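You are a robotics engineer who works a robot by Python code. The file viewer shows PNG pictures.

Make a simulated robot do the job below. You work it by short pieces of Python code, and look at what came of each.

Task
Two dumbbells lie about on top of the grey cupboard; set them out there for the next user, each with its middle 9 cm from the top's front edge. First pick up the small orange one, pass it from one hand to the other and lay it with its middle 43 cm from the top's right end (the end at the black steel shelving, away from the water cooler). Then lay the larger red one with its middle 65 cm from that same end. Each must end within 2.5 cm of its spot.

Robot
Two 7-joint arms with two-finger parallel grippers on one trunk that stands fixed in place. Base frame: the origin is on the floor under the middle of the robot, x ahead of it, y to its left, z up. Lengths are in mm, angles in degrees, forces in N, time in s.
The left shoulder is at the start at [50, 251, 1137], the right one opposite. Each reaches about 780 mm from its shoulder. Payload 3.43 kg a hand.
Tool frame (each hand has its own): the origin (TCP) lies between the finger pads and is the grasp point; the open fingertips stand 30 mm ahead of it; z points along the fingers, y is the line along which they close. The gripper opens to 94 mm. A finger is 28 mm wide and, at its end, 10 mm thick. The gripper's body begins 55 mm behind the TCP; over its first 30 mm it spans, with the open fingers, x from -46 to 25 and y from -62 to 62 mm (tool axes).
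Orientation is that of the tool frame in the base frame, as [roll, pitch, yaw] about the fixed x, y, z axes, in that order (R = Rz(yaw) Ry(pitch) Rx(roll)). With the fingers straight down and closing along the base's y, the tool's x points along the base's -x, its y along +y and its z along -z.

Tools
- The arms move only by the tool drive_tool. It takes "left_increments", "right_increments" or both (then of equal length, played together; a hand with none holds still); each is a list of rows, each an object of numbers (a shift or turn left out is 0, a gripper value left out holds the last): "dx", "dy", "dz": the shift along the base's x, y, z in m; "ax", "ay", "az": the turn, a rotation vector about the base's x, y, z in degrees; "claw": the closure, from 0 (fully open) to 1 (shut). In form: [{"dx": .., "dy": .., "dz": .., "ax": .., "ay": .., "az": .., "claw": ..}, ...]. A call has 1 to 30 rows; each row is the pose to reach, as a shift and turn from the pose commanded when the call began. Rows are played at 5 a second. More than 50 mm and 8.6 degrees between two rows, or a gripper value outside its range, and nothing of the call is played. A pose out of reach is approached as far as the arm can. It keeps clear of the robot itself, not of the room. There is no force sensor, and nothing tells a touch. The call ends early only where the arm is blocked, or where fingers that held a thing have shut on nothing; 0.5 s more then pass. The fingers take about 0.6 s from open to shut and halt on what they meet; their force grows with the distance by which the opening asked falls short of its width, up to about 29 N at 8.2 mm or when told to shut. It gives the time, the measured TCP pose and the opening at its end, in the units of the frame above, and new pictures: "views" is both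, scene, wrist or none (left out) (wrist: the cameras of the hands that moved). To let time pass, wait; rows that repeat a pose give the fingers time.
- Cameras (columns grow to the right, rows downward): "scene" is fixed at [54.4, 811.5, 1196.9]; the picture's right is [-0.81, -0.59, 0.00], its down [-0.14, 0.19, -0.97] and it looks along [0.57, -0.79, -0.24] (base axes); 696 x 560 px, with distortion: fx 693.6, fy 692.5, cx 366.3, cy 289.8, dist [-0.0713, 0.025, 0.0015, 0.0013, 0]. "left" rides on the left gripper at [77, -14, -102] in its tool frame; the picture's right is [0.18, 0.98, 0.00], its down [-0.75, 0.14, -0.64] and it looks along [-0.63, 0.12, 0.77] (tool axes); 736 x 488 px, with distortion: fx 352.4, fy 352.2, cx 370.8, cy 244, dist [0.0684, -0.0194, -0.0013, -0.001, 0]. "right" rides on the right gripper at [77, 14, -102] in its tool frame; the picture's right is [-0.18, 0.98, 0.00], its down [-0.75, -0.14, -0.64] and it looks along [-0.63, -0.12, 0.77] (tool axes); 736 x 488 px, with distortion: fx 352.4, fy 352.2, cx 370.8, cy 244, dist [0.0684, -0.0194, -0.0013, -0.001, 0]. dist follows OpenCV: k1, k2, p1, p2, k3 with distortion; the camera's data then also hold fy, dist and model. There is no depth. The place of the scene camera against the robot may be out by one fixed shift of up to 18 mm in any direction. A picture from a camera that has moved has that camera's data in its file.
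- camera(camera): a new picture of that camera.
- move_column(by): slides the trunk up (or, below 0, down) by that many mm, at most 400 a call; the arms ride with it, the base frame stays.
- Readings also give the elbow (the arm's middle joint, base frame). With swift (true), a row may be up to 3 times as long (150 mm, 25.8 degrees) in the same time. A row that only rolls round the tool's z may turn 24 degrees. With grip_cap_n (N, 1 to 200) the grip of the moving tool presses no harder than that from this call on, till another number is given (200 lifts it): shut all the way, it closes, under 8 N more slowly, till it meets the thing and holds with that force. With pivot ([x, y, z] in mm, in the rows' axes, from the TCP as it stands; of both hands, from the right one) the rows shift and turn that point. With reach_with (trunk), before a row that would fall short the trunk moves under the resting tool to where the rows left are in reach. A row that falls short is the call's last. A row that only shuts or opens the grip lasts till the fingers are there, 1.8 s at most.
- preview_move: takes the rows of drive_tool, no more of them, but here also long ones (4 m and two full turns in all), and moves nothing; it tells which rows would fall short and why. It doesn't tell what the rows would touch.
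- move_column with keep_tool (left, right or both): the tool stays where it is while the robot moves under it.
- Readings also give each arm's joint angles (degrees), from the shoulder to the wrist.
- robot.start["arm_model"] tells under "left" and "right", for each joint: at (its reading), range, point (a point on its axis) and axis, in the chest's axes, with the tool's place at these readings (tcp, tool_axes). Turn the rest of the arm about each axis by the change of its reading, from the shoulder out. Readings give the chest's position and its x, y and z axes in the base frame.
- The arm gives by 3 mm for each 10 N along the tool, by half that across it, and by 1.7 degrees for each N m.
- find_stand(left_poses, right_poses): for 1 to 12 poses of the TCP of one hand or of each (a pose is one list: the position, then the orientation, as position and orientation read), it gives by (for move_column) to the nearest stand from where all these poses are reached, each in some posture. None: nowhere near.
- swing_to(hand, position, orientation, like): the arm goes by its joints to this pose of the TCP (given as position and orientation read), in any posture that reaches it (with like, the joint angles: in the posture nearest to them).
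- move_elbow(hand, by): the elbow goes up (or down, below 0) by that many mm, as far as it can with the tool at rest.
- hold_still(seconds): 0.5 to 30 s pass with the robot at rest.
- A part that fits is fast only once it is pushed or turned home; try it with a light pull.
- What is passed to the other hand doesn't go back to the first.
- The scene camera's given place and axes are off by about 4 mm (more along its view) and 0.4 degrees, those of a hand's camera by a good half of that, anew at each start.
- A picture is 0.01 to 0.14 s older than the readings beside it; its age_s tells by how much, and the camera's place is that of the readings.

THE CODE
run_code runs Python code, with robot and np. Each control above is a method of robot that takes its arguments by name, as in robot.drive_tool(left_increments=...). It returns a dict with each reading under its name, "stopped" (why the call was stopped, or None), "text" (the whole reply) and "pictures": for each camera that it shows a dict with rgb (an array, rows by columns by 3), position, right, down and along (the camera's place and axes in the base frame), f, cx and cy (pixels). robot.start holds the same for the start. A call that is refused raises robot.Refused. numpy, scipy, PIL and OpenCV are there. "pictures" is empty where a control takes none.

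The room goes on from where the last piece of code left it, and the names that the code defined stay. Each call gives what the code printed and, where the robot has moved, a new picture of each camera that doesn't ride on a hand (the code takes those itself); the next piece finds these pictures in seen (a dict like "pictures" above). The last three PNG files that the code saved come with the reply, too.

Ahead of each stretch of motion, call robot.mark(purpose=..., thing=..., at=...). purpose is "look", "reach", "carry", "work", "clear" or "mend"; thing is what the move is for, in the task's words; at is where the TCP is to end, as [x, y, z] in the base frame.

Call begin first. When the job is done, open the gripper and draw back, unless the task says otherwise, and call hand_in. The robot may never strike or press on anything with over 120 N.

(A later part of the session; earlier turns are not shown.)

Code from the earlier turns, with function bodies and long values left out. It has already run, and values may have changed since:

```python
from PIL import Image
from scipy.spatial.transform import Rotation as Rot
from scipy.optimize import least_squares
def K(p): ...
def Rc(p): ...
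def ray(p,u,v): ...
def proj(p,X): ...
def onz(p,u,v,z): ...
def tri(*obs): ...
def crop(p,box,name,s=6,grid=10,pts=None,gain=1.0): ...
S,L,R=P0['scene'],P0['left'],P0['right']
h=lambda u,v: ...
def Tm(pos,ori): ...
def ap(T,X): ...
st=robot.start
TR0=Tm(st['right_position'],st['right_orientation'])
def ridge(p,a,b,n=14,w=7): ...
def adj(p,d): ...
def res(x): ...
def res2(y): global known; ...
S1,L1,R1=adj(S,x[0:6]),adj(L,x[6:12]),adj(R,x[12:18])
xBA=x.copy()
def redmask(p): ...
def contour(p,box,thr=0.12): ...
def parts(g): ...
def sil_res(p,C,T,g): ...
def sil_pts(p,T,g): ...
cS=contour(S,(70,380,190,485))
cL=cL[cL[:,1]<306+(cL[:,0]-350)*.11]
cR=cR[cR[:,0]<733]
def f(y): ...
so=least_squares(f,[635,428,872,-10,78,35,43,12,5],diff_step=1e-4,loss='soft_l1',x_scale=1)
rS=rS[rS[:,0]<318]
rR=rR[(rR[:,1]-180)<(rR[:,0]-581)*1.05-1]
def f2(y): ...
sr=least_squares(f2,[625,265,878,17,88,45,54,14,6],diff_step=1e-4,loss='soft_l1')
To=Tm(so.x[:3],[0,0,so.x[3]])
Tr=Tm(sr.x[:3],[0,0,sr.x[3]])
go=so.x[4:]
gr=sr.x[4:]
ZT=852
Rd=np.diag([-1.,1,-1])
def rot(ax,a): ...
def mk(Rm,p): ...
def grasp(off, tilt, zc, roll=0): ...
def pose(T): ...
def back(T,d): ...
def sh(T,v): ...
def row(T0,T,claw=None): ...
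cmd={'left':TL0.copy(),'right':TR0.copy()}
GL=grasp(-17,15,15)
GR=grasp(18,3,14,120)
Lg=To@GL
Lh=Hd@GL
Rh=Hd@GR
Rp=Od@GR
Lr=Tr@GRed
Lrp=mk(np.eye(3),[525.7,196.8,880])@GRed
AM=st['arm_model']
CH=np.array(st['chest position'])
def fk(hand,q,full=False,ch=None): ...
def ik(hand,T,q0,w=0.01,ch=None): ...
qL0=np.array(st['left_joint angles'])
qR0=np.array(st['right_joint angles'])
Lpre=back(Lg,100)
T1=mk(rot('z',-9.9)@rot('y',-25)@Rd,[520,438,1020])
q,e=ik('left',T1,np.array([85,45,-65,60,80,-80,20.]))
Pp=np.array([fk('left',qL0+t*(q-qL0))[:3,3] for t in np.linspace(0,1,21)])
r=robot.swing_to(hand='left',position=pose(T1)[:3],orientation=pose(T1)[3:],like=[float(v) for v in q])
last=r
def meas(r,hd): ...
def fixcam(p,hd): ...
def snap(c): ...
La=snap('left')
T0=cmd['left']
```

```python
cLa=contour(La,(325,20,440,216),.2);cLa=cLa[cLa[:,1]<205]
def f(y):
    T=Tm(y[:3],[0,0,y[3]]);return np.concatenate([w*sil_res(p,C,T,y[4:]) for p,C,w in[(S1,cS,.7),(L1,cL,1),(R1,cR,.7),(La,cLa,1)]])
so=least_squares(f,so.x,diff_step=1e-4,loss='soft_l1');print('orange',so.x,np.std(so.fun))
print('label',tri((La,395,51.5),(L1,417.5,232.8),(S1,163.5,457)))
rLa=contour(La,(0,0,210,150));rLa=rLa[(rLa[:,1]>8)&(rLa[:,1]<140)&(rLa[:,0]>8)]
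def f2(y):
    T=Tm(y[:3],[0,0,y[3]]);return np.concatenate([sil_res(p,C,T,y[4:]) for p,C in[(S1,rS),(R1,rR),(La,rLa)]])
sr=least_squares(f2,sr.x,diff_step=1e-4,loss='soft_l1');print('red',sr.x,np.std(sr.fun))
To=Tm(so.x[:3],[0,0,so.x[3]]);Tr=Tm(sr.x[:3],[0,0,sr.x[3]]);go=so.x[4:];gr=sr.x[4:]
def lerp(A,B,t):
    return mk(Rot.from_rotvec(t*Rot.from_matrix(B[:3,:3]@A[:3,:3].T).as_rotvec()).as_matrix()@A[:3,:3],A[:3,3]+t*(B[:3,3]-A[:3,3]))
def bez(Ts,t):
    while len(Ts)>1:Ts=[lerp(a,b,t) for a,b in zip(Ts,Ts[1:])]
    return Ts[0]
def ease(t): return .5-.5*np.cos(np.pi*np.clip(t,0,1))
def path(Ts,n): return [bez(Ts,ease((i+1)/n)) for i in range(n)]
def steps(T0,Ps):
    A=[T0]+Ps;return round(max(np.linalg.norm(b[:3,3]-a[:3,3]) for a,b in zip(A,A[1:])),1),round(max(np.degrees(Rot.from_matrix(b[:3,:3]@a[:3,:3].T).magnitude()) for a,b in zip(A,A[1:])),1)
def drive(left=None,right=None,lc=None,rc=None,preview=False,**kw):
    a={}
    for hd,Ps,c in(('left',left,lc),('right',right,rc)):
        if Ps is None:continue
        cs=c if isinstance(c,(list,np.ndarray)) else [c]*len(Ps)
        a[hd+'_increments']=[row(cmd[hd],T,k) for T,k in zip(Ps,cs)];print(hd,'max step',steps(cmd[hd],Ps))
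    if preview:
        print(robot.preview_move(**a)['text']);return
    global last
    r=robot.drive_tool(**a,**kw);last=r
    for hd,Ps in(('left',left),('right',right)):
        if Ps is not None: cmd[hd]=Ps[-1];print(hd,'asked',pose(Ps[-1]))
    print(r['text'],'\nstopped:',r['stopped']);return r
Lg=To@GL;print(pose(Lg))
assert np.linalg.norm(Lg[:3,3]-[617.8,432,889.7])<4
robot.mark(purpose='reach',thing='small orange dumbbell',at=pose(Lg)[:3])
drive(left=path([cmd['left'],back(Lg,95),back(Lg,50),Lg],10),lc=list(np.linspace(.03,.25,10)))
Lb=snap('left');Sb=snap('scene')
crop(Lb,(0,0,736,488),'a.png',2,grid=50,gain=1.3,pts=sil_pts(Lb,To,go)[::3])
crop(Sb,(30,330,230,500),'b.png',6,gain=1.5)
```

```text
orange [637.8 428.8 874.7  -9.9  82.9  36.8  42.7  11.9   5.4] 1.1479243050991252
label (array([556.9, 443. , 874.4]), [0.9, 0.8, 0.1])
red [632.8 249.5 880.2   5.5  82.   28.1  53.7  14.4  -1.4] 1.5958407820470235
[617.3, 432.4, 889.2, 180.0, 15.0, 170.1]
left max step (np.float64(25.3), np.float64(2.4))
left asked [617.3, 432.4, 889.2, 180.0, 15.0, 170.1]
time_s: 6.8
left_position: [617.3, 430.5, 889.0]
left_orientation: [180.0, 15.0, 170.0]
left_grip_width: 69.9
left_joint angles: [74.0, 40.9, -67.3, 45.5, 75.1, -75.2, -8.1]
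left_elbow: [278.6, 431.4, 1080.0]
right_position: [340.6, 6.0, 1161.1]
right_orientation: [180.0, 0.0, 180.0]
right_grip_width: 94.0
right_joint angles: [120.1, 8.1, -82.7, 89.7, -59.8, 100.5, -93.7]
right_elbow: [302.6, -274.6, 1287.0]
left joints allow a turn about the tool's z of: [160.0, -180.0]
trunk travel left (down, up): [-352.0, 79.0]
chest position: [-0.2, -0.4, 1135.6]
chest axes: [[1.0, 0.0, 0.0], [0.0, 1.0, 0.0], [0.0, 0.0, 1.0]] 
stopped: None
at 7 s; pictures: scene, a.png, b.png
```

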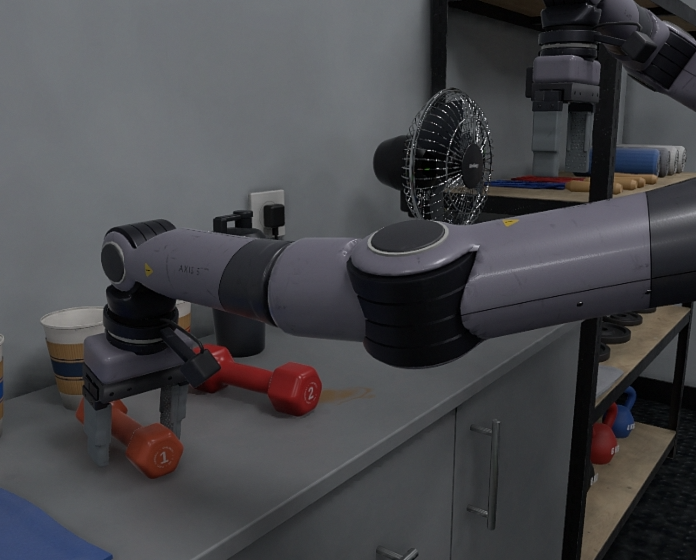

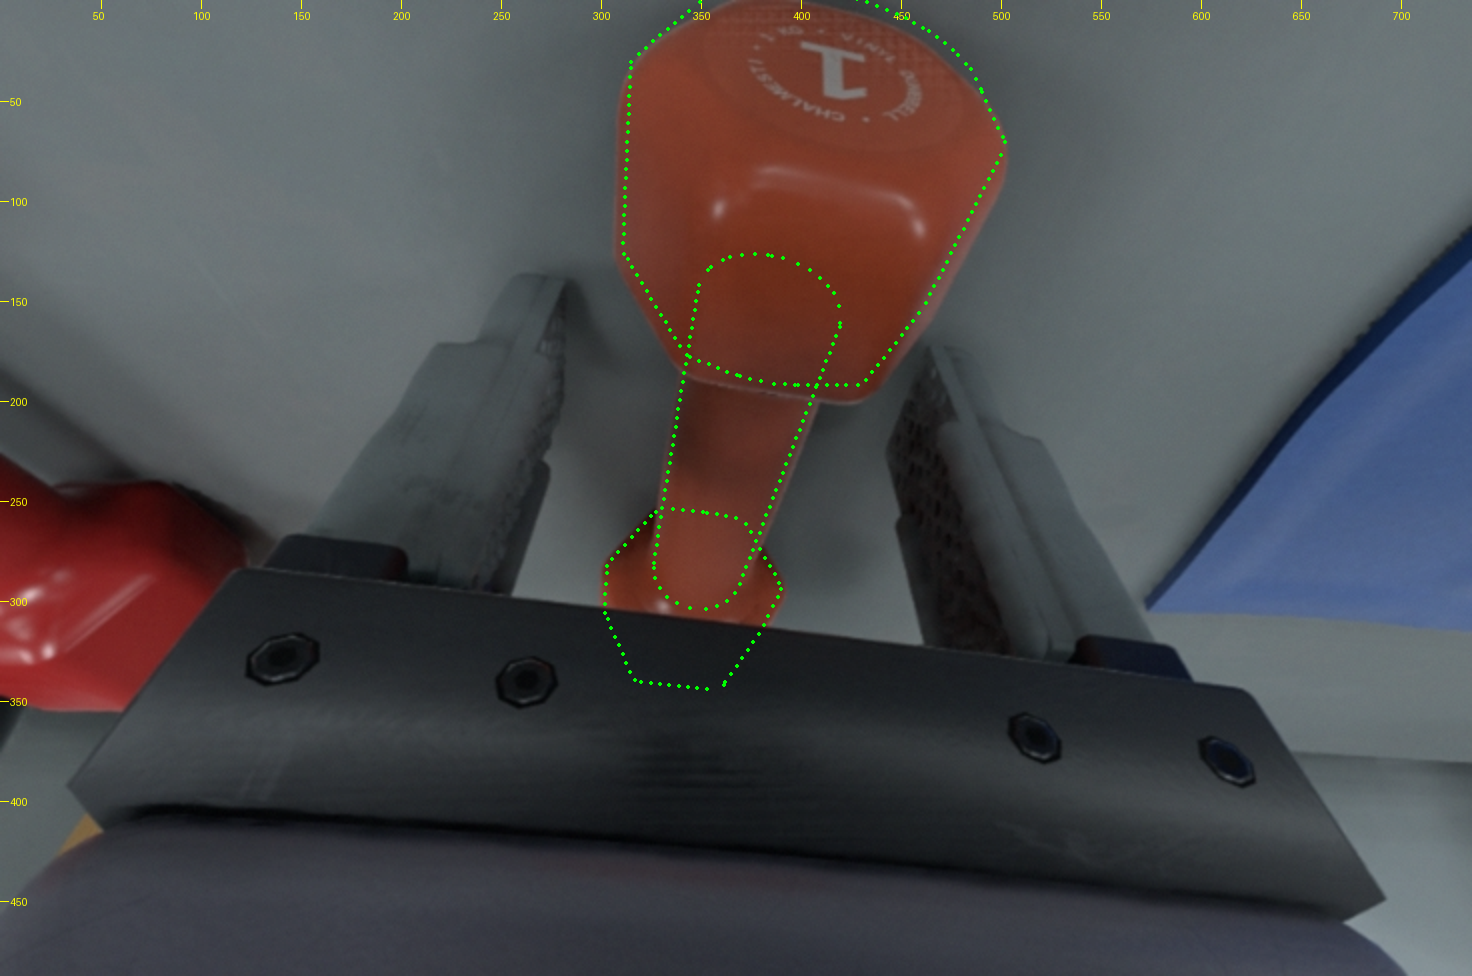

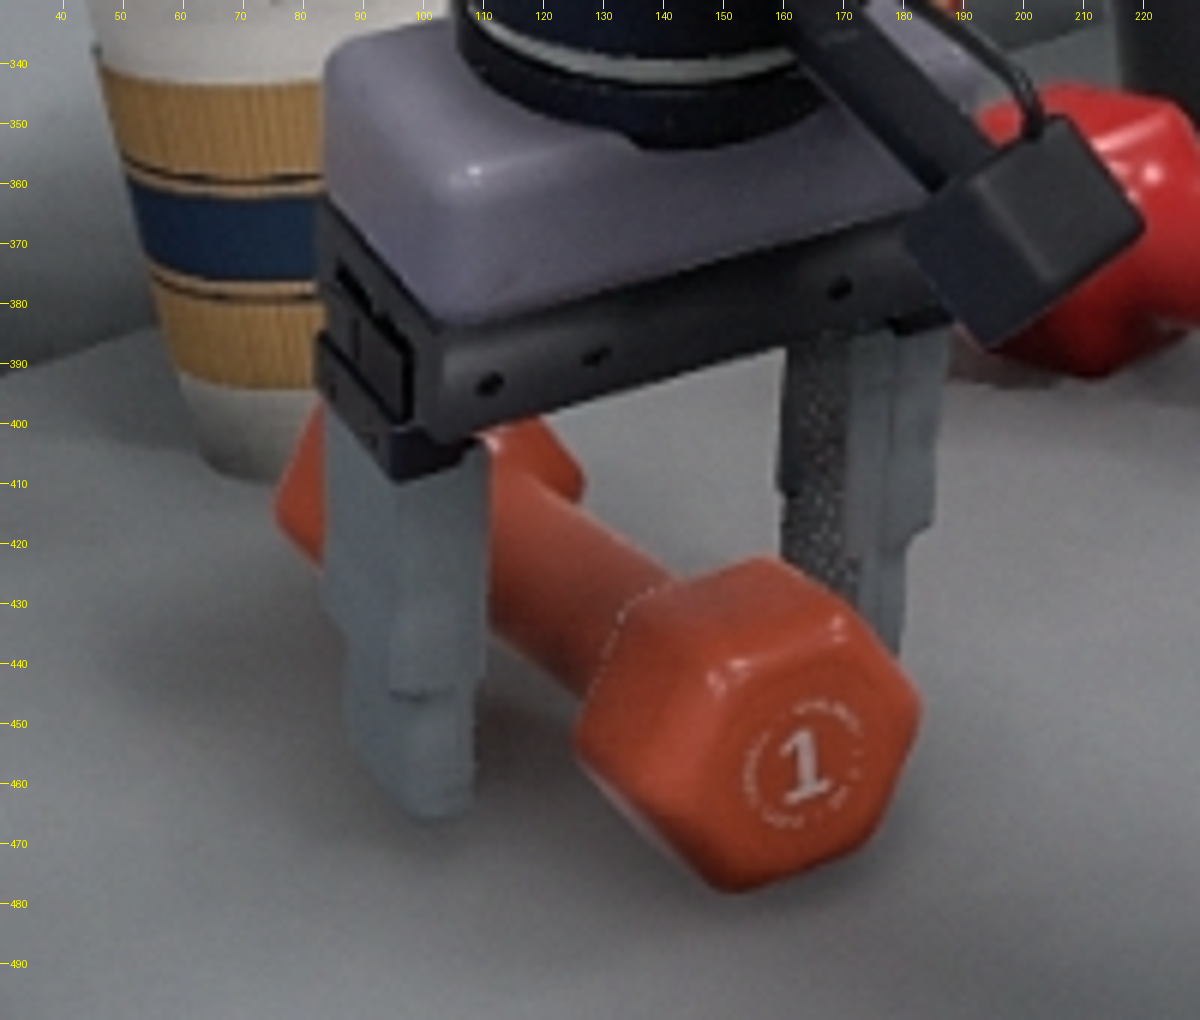

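```python
drive(left=[Lg],lc=1.0)
Lc=snap('left')
robot.mark(purpose='carry',thing='small orange dumbbell',at=pose(Lh)[:3])
Lup=sh(Lg,[-8,-3,40])
drive(left=path([Lg,sh(Lg,[0,0,25]),Lup],5),lc=1.0)
Ld=snap('left');Sd=snap('scene')
Image.fromarray(np.hstack([Lc['rgb'][:340,220:560],Ld['rgb'][:340,220:560]])).resize((1360,680)).save('a.png')
crop(Sd,(30,300,230,490),'b.png',6,gain=1.5,pts=sil_pts(Sd,meas(last,'left')@np.linalg.inv(GL),go)[::2])
```

```text
left max step (np.float64(0.0), np.float64(0.0))
left asked [617.3, 432.4, 889.2, 180.0, 15.0, 170.1]
time_s: 7.8
left_position: [617.2, 430.7, 889.0]
left_orientation: [180.0, 15.0, 170.0]
left_grip_width: 26.6
left_joint angles: [74.0, 40.9, -67.3, 45.5, 75.1, -75.2, -8.1]
left_elbow: [278.6, 431.4, 1080.0]
right_position: [340.6, 6.1, 1161.1]
right_orientation: [180.0, 0.0, 180.0]
right_grip_width: 94.0
right_joint angles: [120.1, 8.1, -82.7, 89.7, -59.8, 100.5, -93.7]
right_elbow: [302.6, -274.6, 1287.0]
left joints allow a turn about the tool's z of: [160.0, -180.0]
trunk travel left (down, up): [-352.0, 79.0]
chest position: [-0.2, -0.4, 1135.6]
chest axes: [[1.0, 0.0, 0.0], [0.0, 1.0, -0.0001], [0.0, 0.0001, 1.0]] 
stopped: None
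left max step (np.float64(12.6), np.float64(0.0))
left asked [609.3, 429.4, 929.2, 180.0, 15.0, 170.1]
time_s: 9.3
left_position: [608.5, 427.1, 928.1]
left_orientation: [179.9, 14.7, 170.0]
left_grip_width: 26.7
left_joint angles: [77.2, 43.9, -67.2, 51.6, 75.4, -80.2, -4.8]
left_elbow: [273.5, 446.8, 1092.3]
right_position: [341.6, 6.9, 1159.5]
right_orientation: [-179.9, 0.0, 180.0]
right_grip_width: 94.0
right_joint angles: [120.0, 8.2, -82.7, 89.8, -59.8, 100.4, -93.6]
right_elbow: [306.0, -274.9, 1288.7]
left joints allow a turn about the tool's z of: [160.0, -180.0]
trunk travel left (down, up): [-352.0, 79.0]
chest position: [0.6, -0.0, 1137.1]
chest axes: [[1.0, 0.0, -0.001], [0.0, 1.0, -0.0006], [0.001, 0.0006, 1.0]] 
stopped: None
at 9 s; pictures: scene, a.png, b.png
```

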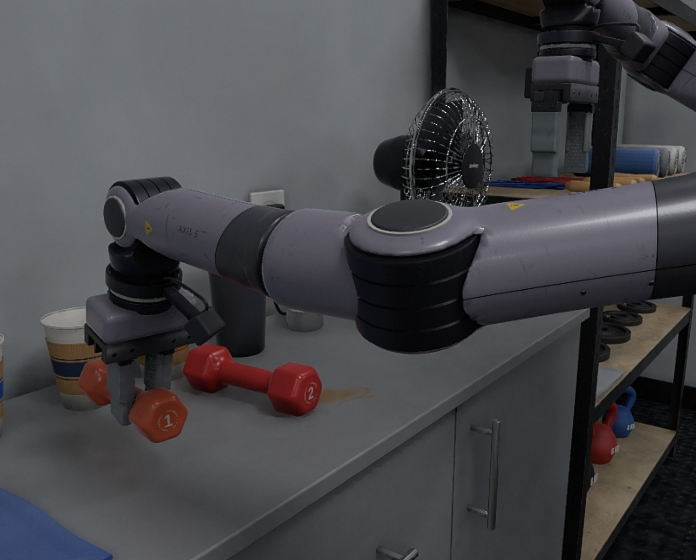

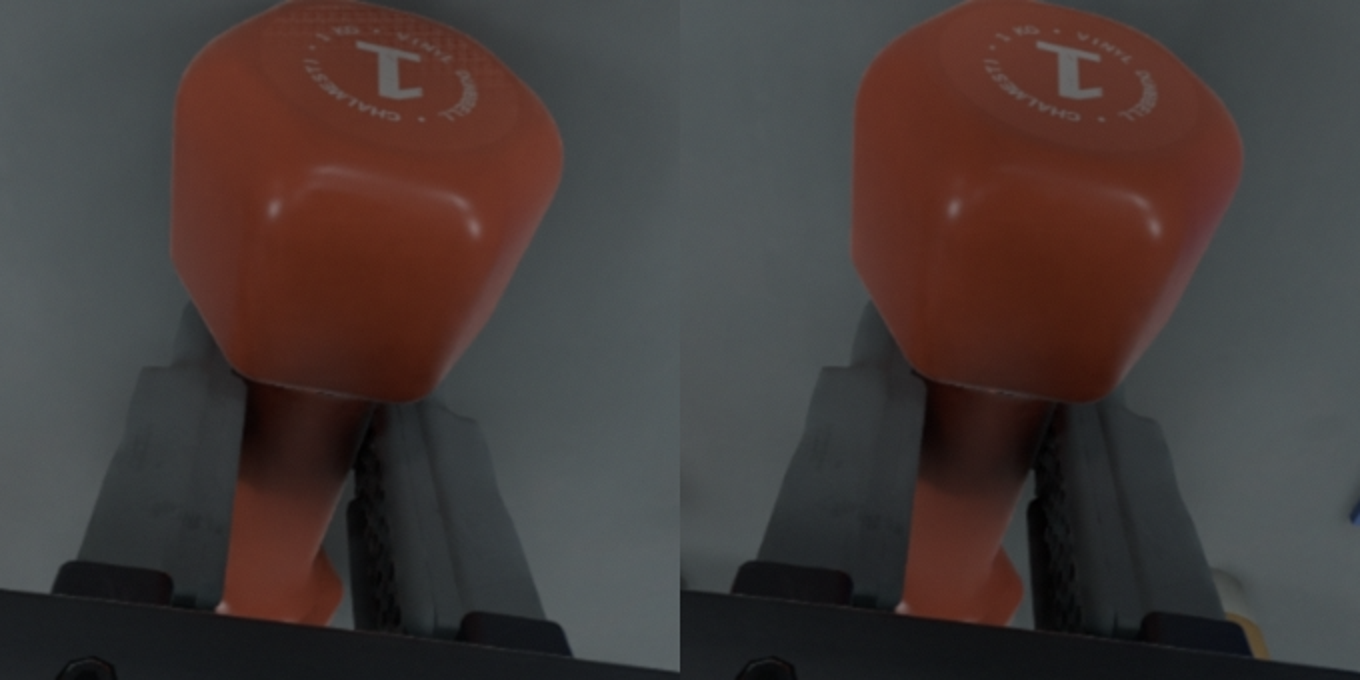

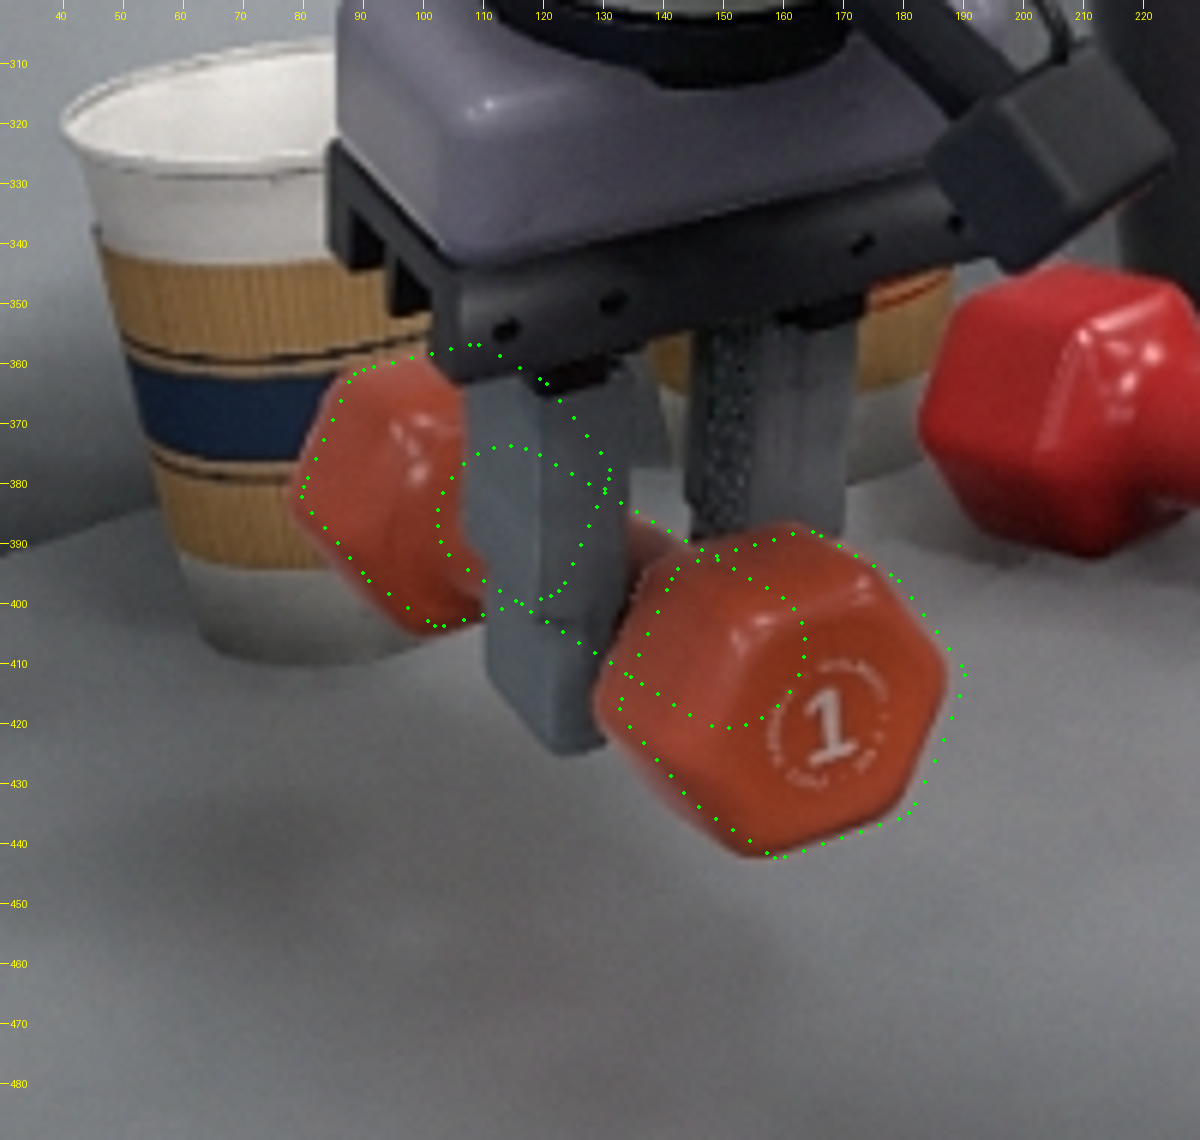

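```python
Hd=mk(rot('x',-60),[505,105,995]);Lh=Hd@GL;Rh=Hd@GR;Rpre=back(Rh,70)
n=16
PL=path([cmd['left'],sh(cmd['left'],[-35,-20,75]),sh(Lh,[10,110,5]),Lh],n)
PR=path([cmd['right'],sh(lerp(cmd['right'],Rpre,.6),[0,-25,0]),Rpre],n)
drive(PL,PR,preview=True)
robot.mark(purpose='carry',thing='small orange dumbbell (pass from left to right hand)',at=pose(Lh)[:3])
drive(PL,PR,lc=1.0,rc=list(np.linspace(0,.33,n)))
Le=snap('left');Re=snap('right');Se=snap('scene')
D=meas(last,'left')@np.linalg.inv(GL)
crop(Le,(0,0,736,488),'a.png',2,grid=50,gain=1.4,pts=sil_pts(Le,D,go)[::3])
crop(Re,(0,0,736,488),'b.png',2,grid=50,gain=1.4,pts=sil_pts(Re,D,go)[::3])
```

```text
left max step (np.float64(40.2), np.float64(8.8))
right max step (np.float64(21.7), np.float64(6.0))
every row is in reach
left max step (np.float64(40.2), np.float64(8.8))
right max step (np.float64(21.7), np.float64(6.0))
Traceback (most recent call last):
  File "code13", line 8, in <module>
    drive(PL,PR,lc=1.0,rc=list(np.linspace(0,.33,n)))
    ~~~~~^^^^^^^^^^^^^^^^^^^^^^^^^^^^^^^^^^^^^^^^^^^^
  File "code11", line 30, in drive
    r=robot.drive_tool(**a,**kw);last=r
Refused: row 8 steps farther than a row can; nothing moved
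at 9 s; pictures: scene
```

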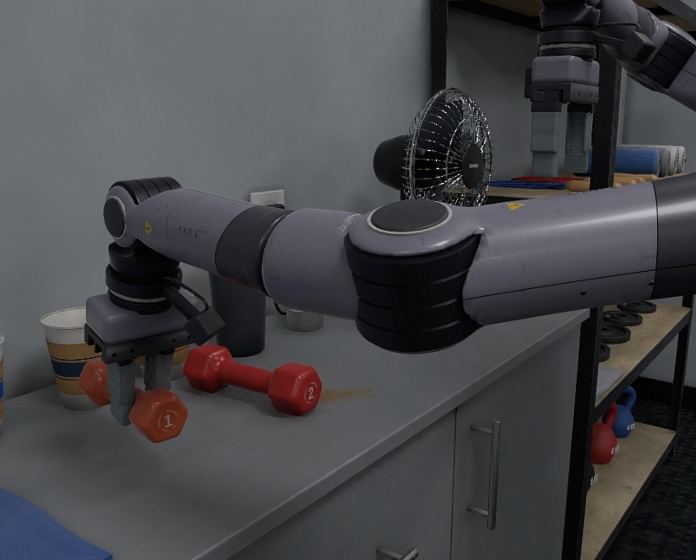

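```python
n=18
PL=path([cmd['left'],sh(cmd['left'],[-35,-20,75]),sh(Lh,[10,110,5]),Lh],n)
PR=path([cmd['right'],sh(lerp(cmd['right'],Rpre,.6),[0,-25,0]),Rpre],n)
robot.mark(purpose='carry',thing='small orange dumbbell (pass from left to right hand)',at=pose(Lh)[:3])
drive(PL,PR,lc=1.0,rc=list(np.linspace(0,.33,n)))
Le=snap('left');Re=snap('right');Se=snap('scene')
D=meas(last,'left')@np.linalg.inv(GL)
crop(Le,(0,0,736,488),'a.png',2,grid=50,gain=1.4,pts=sil_pts(Le,D,go)[::3])
crop(Re,(0,0,736,488),'b.png',2,grid=50,gain=1.4,pts=sil_pts(Re,D,go)[::3])
```

```text
left max step (np.float64(35.7), np.float64(7.8))
right max step (np.float64(19.3), np.float64(5.3))
left asked [484.1, 117.5, 1002.2, -119.1, 7.4, -166.9]
right asked [518.6, 32.4, 1036.9, 120.0, 1.5, 177.4]
time_s: 13.9
left_position: [484.2, 116.7, 1002.3]
left_orientation: [-119.3, 7.5, -166.9]
left_grip_width: 26.7
left_joint angles: [57.1, 49.9, -54.9, 105.2, 102.4, -49.2, 47.2]
left_elbow: [225.8, 468.0, 1034.0]
right_position: [520.0, 32.0, 1035.6]
right_orientation: [119.8, 1.4, 177.2]
right_grip_width: 63.0
right_joint angles: [76.9, 22.8, -70.8, 79.9, -67.7, 52.0, -134.4]
right_elbow: [324.7, -352.1, 1078.6]
left joints allow a turn about the tool's z of: [220.0, -130.0]
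right joints allow a turn about the tool's z of: [360.0, -40.0]
trunk travel left (down, up): [-352.0, 79.0]
chest position: [0.5, -0.4, 1136.6]
chest axes: [[1.0, 0.0, -0.0008], [0.0, 1.0, -0.0002], [0.0008, 0.0002, 1.0]] 
stopped: None
at 14 s; pictures: scene, a.png, b.png
```

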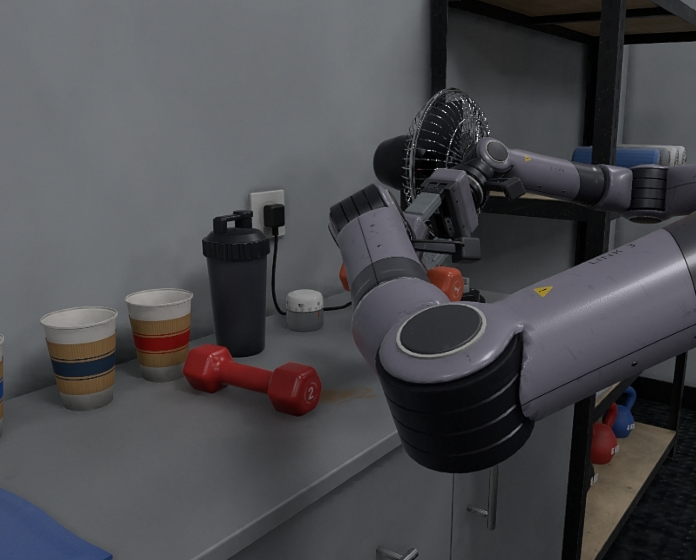

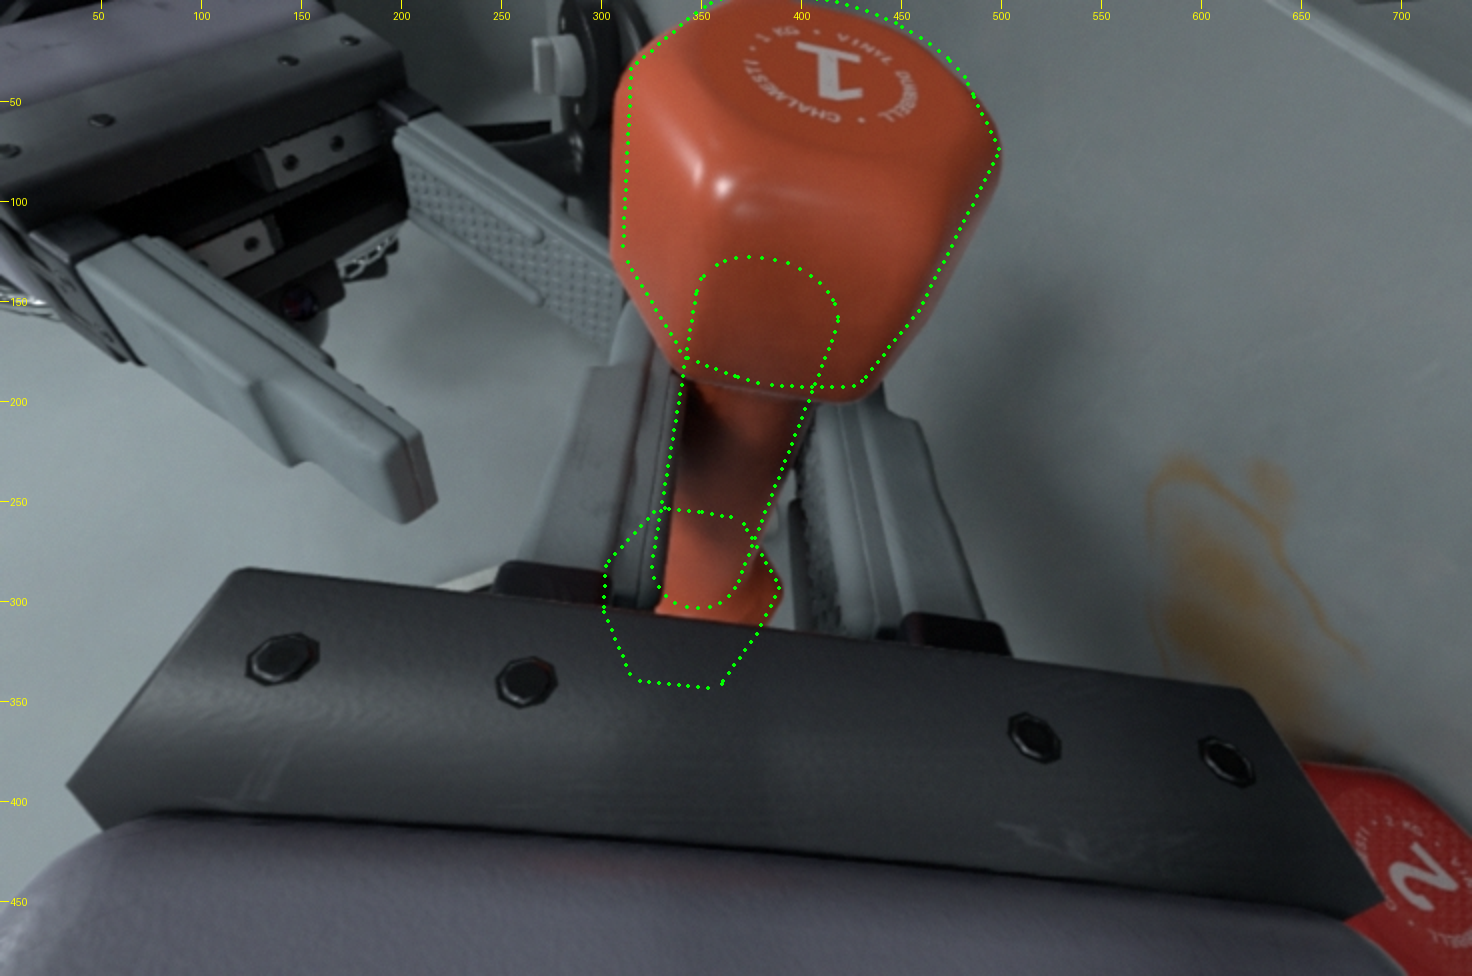

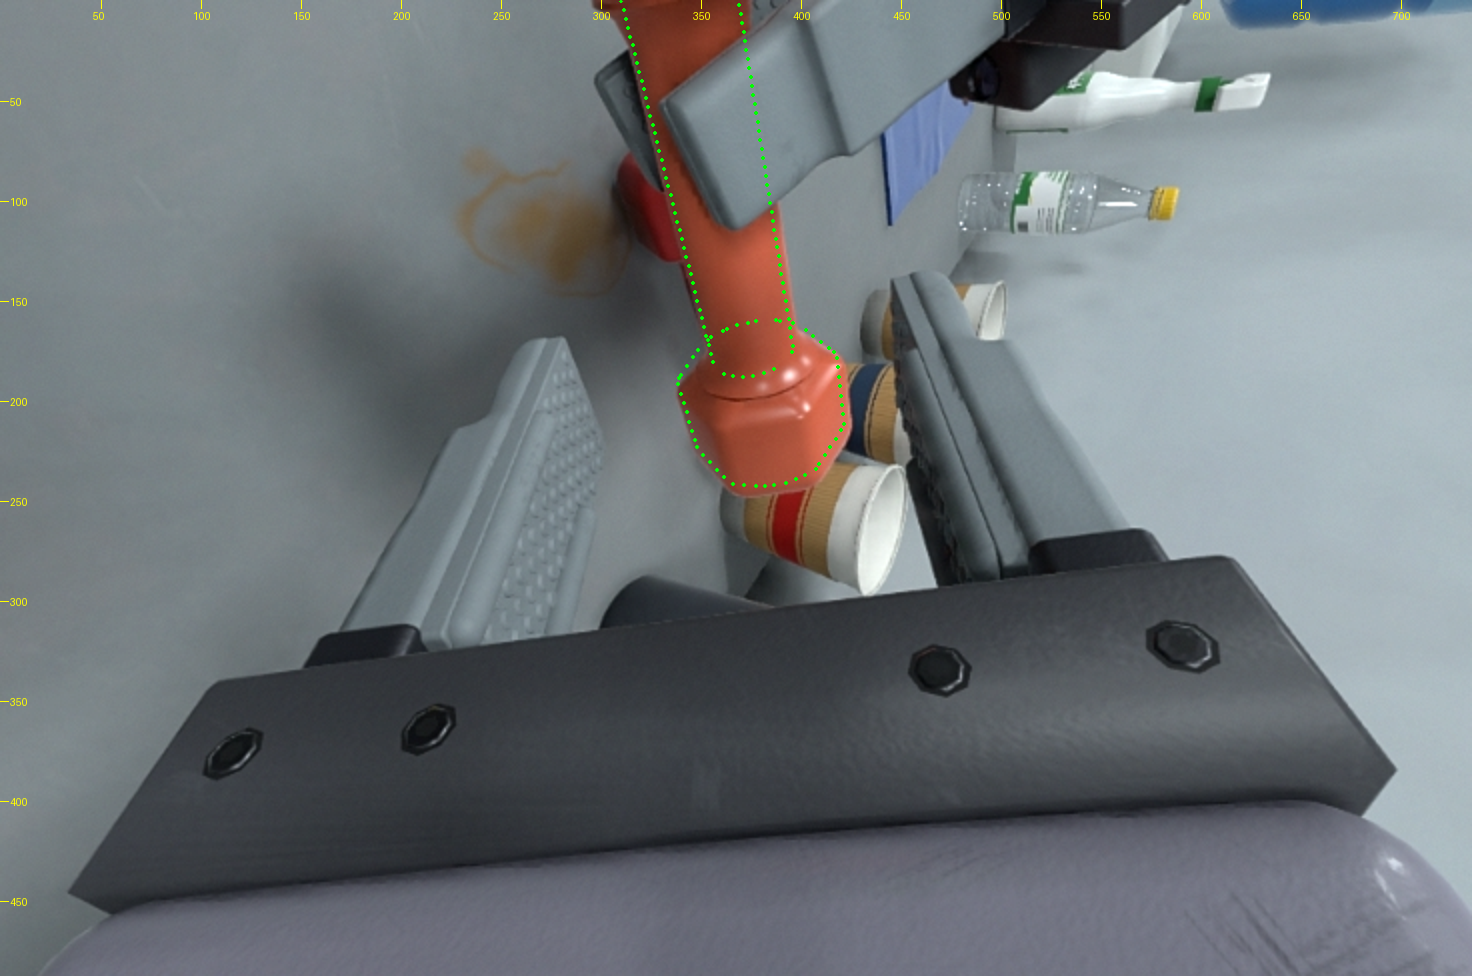

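```python
def fing_pts(T,w,z0=-20):
    out=[]
    for s in(1,-1):
        for yy in(w/2,w/2+10):
            c=[[14,s*yy,z0],[14,s*yy,30],[-14,s*yy,30],[-14,s*yy,z0]]
            for a,b in zip(c,c[1:]):out+=list(np.linspace(a,b,14))
    return ap(T,np.array(out))
ML,MR=meas(last,'left'),meas(last,'right')
c1=contour(Le,(295,0,510,205),.14);c1=c1[(c1[:,1]>6)&(c1[:,1]<180)]
c2=contour(Re,(335,130,430,250),.2);c2=c2[(c2[:,1]>140)&~((c2[:,1]>238)&(c2[:,0]>380)&(c2[:,0]<404))]
c3=contour(Lb,(295,0,510,300),.14);c3=c3[(c3[:,1]>6)&(c3[:,1]<295)]
def f(y):
    g=y[10:];Dn=D@mk(Rot.from_rotvec(y[3:6]-100,degrees=True).as_matrix(),y[:3]-100);T=Tm(y[6:9],[0,0,y[9]])
    return np.concatenate([.5*sil_res(Le,c1,Dn,g),sil_res(Re,c2,Dn,g),.5*sil_res(Lb,c3,T,g)]+[sil_res(p,C,T,g) for p,C in[(S1,cS),(L1,cL),(R1,cR),(La,cLa)]])
s=least_squares(f,np.r_[np.full(6,100.),so.x[:4],81.5,35,44.3,13,4.5],diff_step=1e-4,loss='soft_l1');print(s.x[:6]-100,s.x[6:],np.std(s.fun))
go=s.x[10:];Dn=D@mk(Rot.from_rotvec(s.x[3:6]-100,degrees=True).as_matrix(),s.x[:3]-100)
crop(Re,(270,0,470,260),'a.png',4,gain=1.2,pts=list(proj(Re,fing_pts(ML,26.7)))+sil_pts(Re,Dn,go)[::3])
crop(Le,(100,50,350,280),'b.png',4,gain=1.4,pts=list(proj(Le,fing_pts(MR,63))))
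```

```text
[-0.1 -1.7  0.5 -3.8  1.2 -0.7] [639.1 428.6 875.   -9.9  81.9  34.1  43.8  11.9   3.8] 2.280057964539828
at 14 s; pictures: a.png, b.png
```

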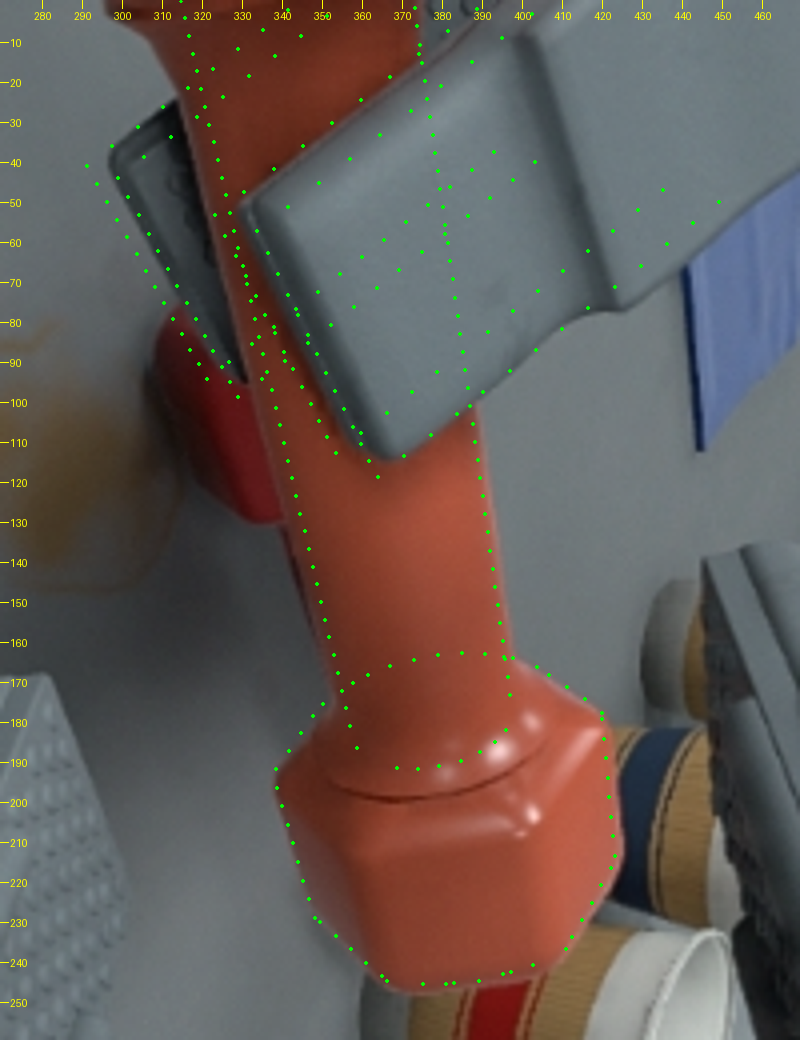

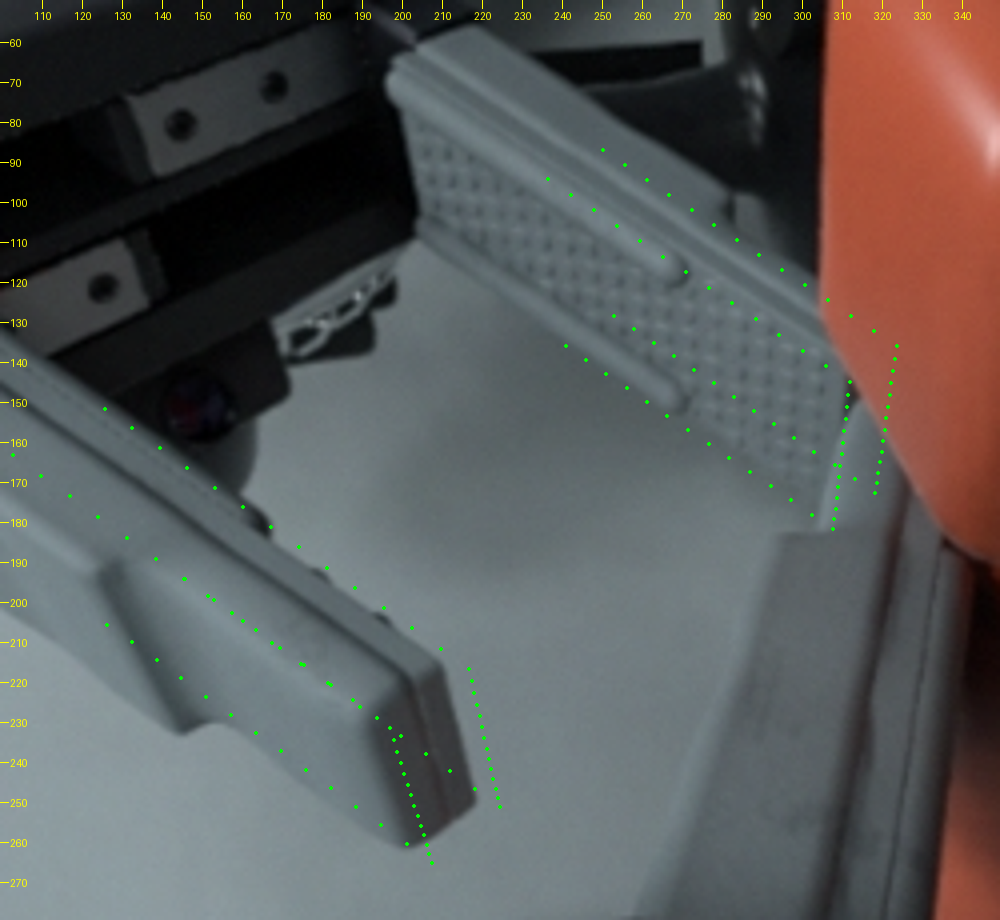

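```python
Rh=D@GR
PR=path([cmd['right'],Rh],7)
drive(right=PR,preview=True)
robot.mark(purpose='reach',thing='small orange dumbbell (taken over by the right hand)',at=pose(Rh)[:3])
drive(right=PR,rc=list(np.linspace(.33,.45,7)))
Lf=snap('left');Rf=snap('right')
crop(Lf,(0,0,736,488),'a.png',2,grid=50,gain=1.4)
crop(Rf,(0,0,736,488),'b.png',2,grid=50,gain=1.4,pts=sil_pts(Rf,D,go)[::3])
```

```text
right max step (np.float64(15.4), np.float64(0.0))
every row is in reach
right max step (np.float64(15.4), np.float64(0.0))
right asked [522.4, 92.1, 1002.0, 119.8, 1.5, 177.5]
time_s: 16.1
left_position: [484.2, 116.6, 1002.3]
left_orientation: [-119.3, 7.5, -166.9]
left_grip_width: 26.7
left_joint angles: [57.1, 49.9, -54.9, 105.2, 102.4, -49.2, 47.2]
left_elbow: [225.8, 468.0, 1034.0]
right_position: [522.5, 92.0, 1000.5]
right_orientation: [119.7, 1.5, 177.5]
right_grip_width: 51.0
right_joint angles: [74.7, 12.9, -73.3, 72.1, -71.1, 47.6, -135.5]
right_elbow: [333.6, -297.6, 1065.3]
right joints allow a turn about the tool's z of: [360.0, -40.0]
trunk travel left (down, up): [-352.0, 79.0]
chest position: [0.5, -0.4, 1136.6]
chest axes: [[1.0, 0.0, -0.0008], [0.0, 1.0, -0.0001], [0.0008, 0.0001, 1.0]] 
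stopped: None
at 16 s; pictures: scene, a.png, b.png
```

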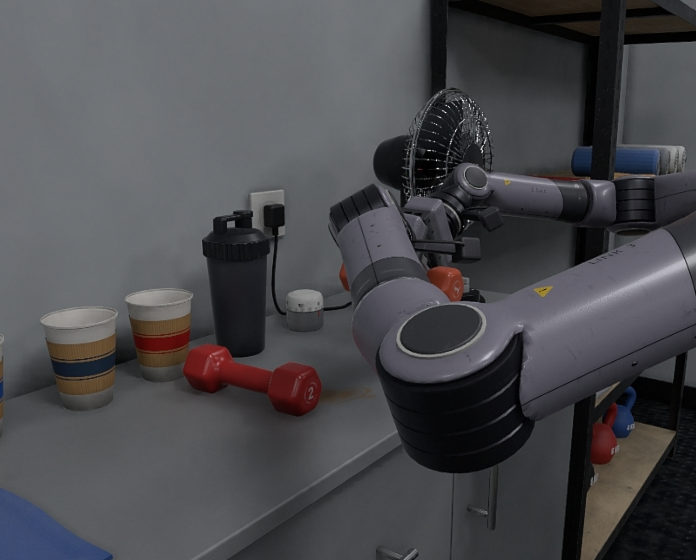

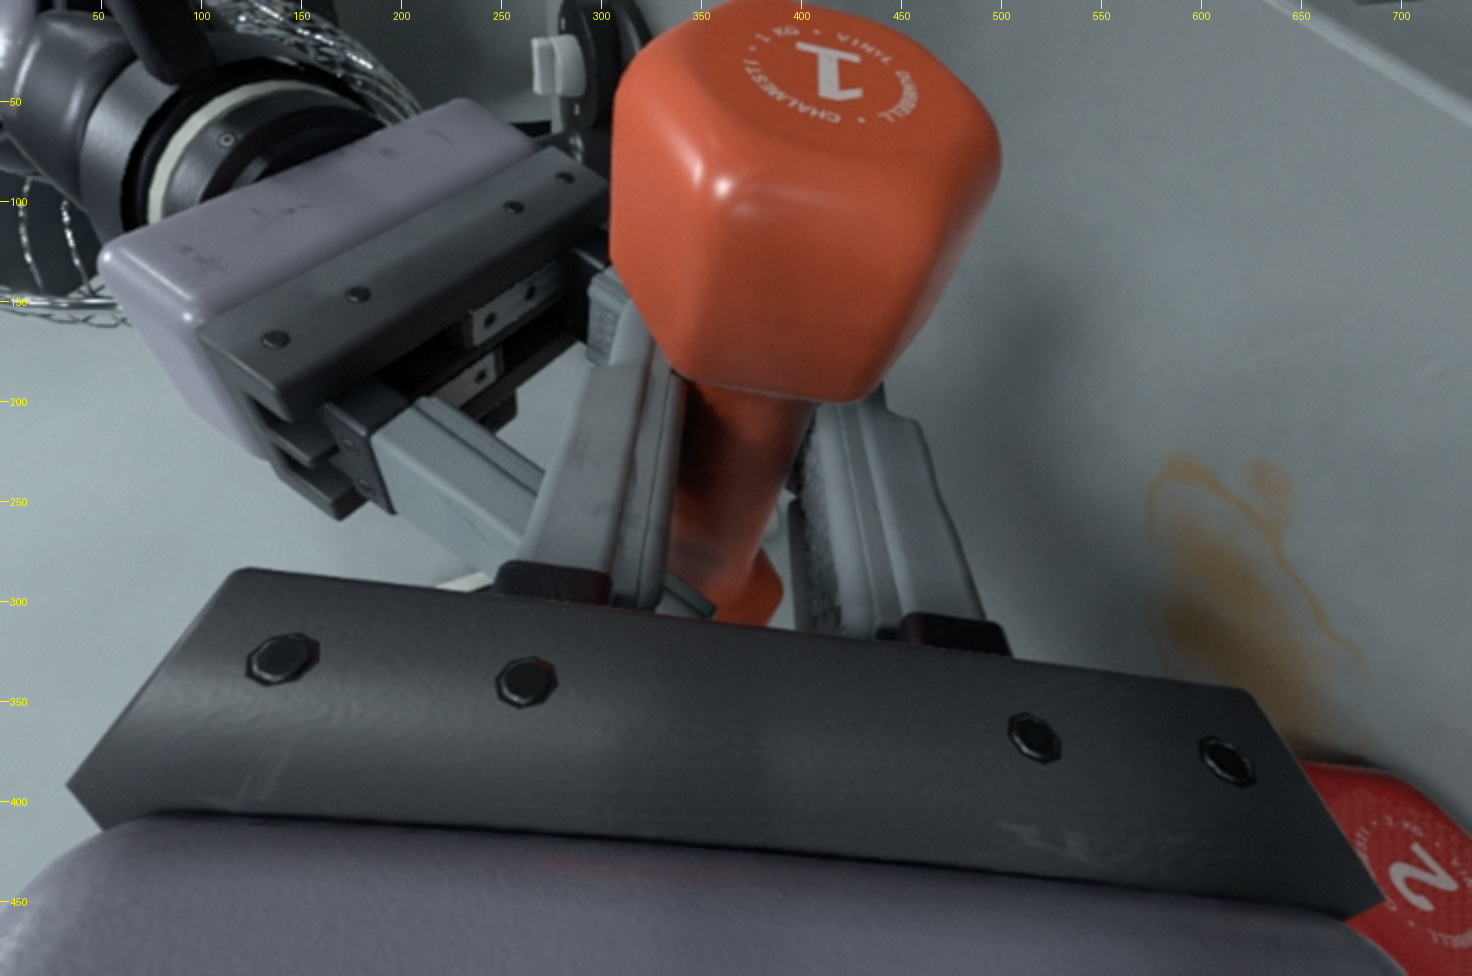

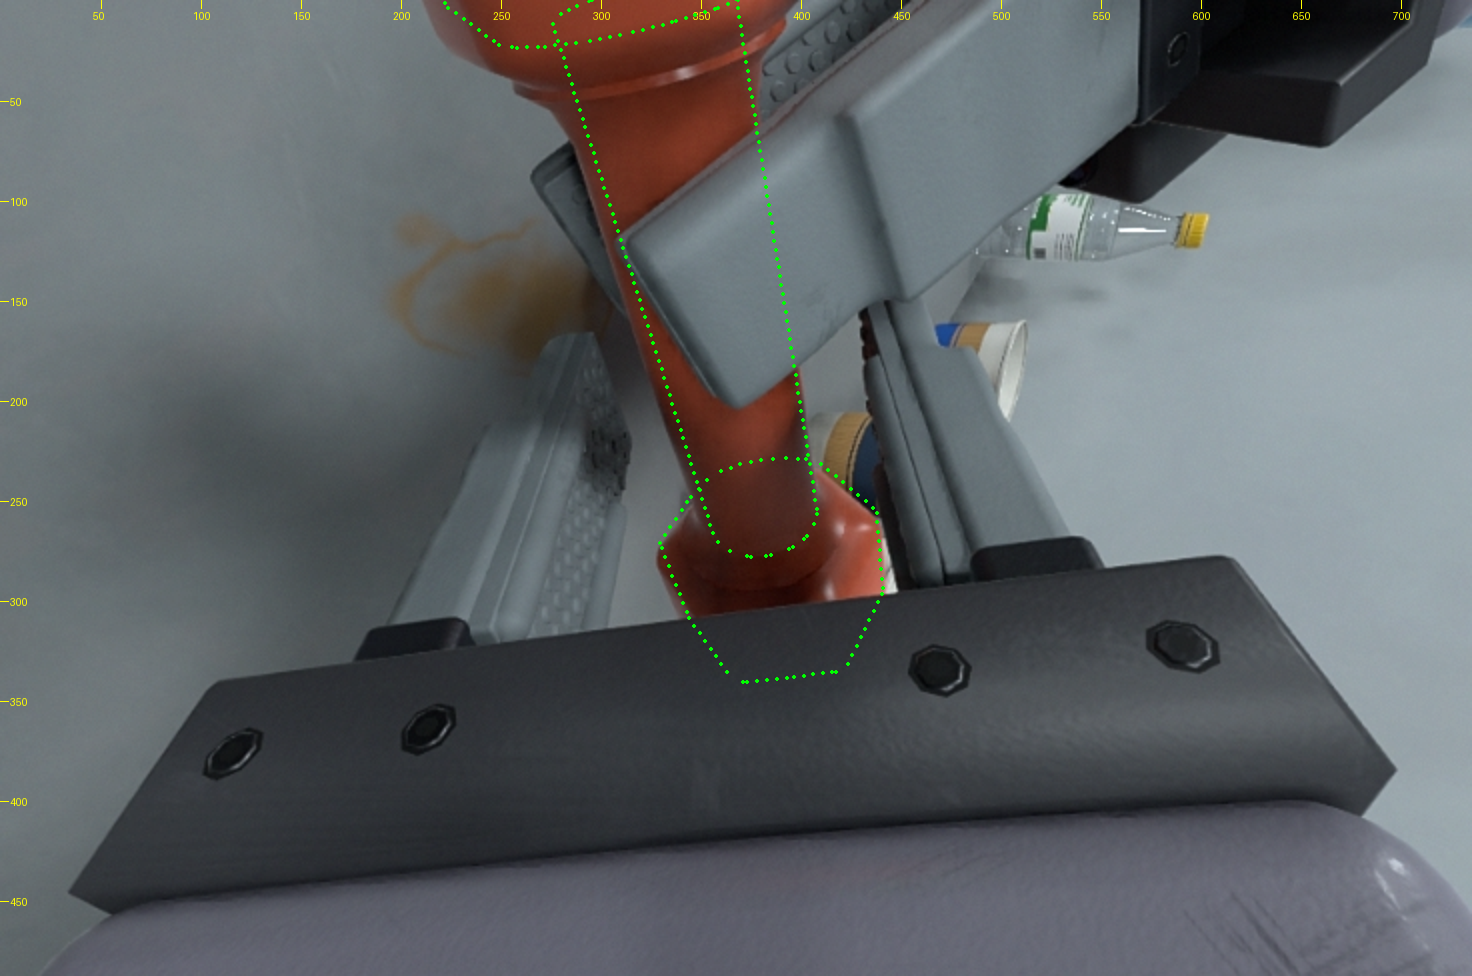

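```python
drive(right=[cmd['right']],rc=1.0)
Lg2=snap('left');Rg=snap('right')
Image.fromarray(np.hstack([Lg2['rgb'][:340,200:540],Rg['rgb'][:340,200:540]])).resize((1360,680)).save('a.png')
```

```text
right max step (np.float64(0.0), np.float64(0.0))
right asked [522.4, 92.1, 1002.0, 119.8, 1.5, 177.5]
time_s: 17.0
left_position: [484.4, 116.7, 1002.6]
left_orientation: [-119.3, 7.5, -166.9]
left_grip_width: 26.7
left_joint angles: [57.1, 49.9, -54.9, 105.2, 102.4, -49.2, 47.2]
left_elbow: [225.8, 468.0, 1034.0]
right_position: [522.9, 91.8, 1000.8]
right_orientation: [119.7, 1.4, 177.5]
right_grip_width: 26.5
right_joint angles: [74.8, 12.9, -73.3, 71.9, -71.0, 47.7, -135.5]
right_elbow: [338.4, -301.5, 1064.9]
right joints allow a turn about the tool's z of: [360.0, -40.0]
trunk travel left (down, up): [-352.0, 79.0]
chest position: [0.5, -0.3, 1136.6]
chest axes: [[1.0, 0.0, -0.0009], [0.0, 1.0, -0.0002], [0.0009, 0.0002, 1.0]] 
stopped: None
at 17 s; pictures: scene, a.png
```

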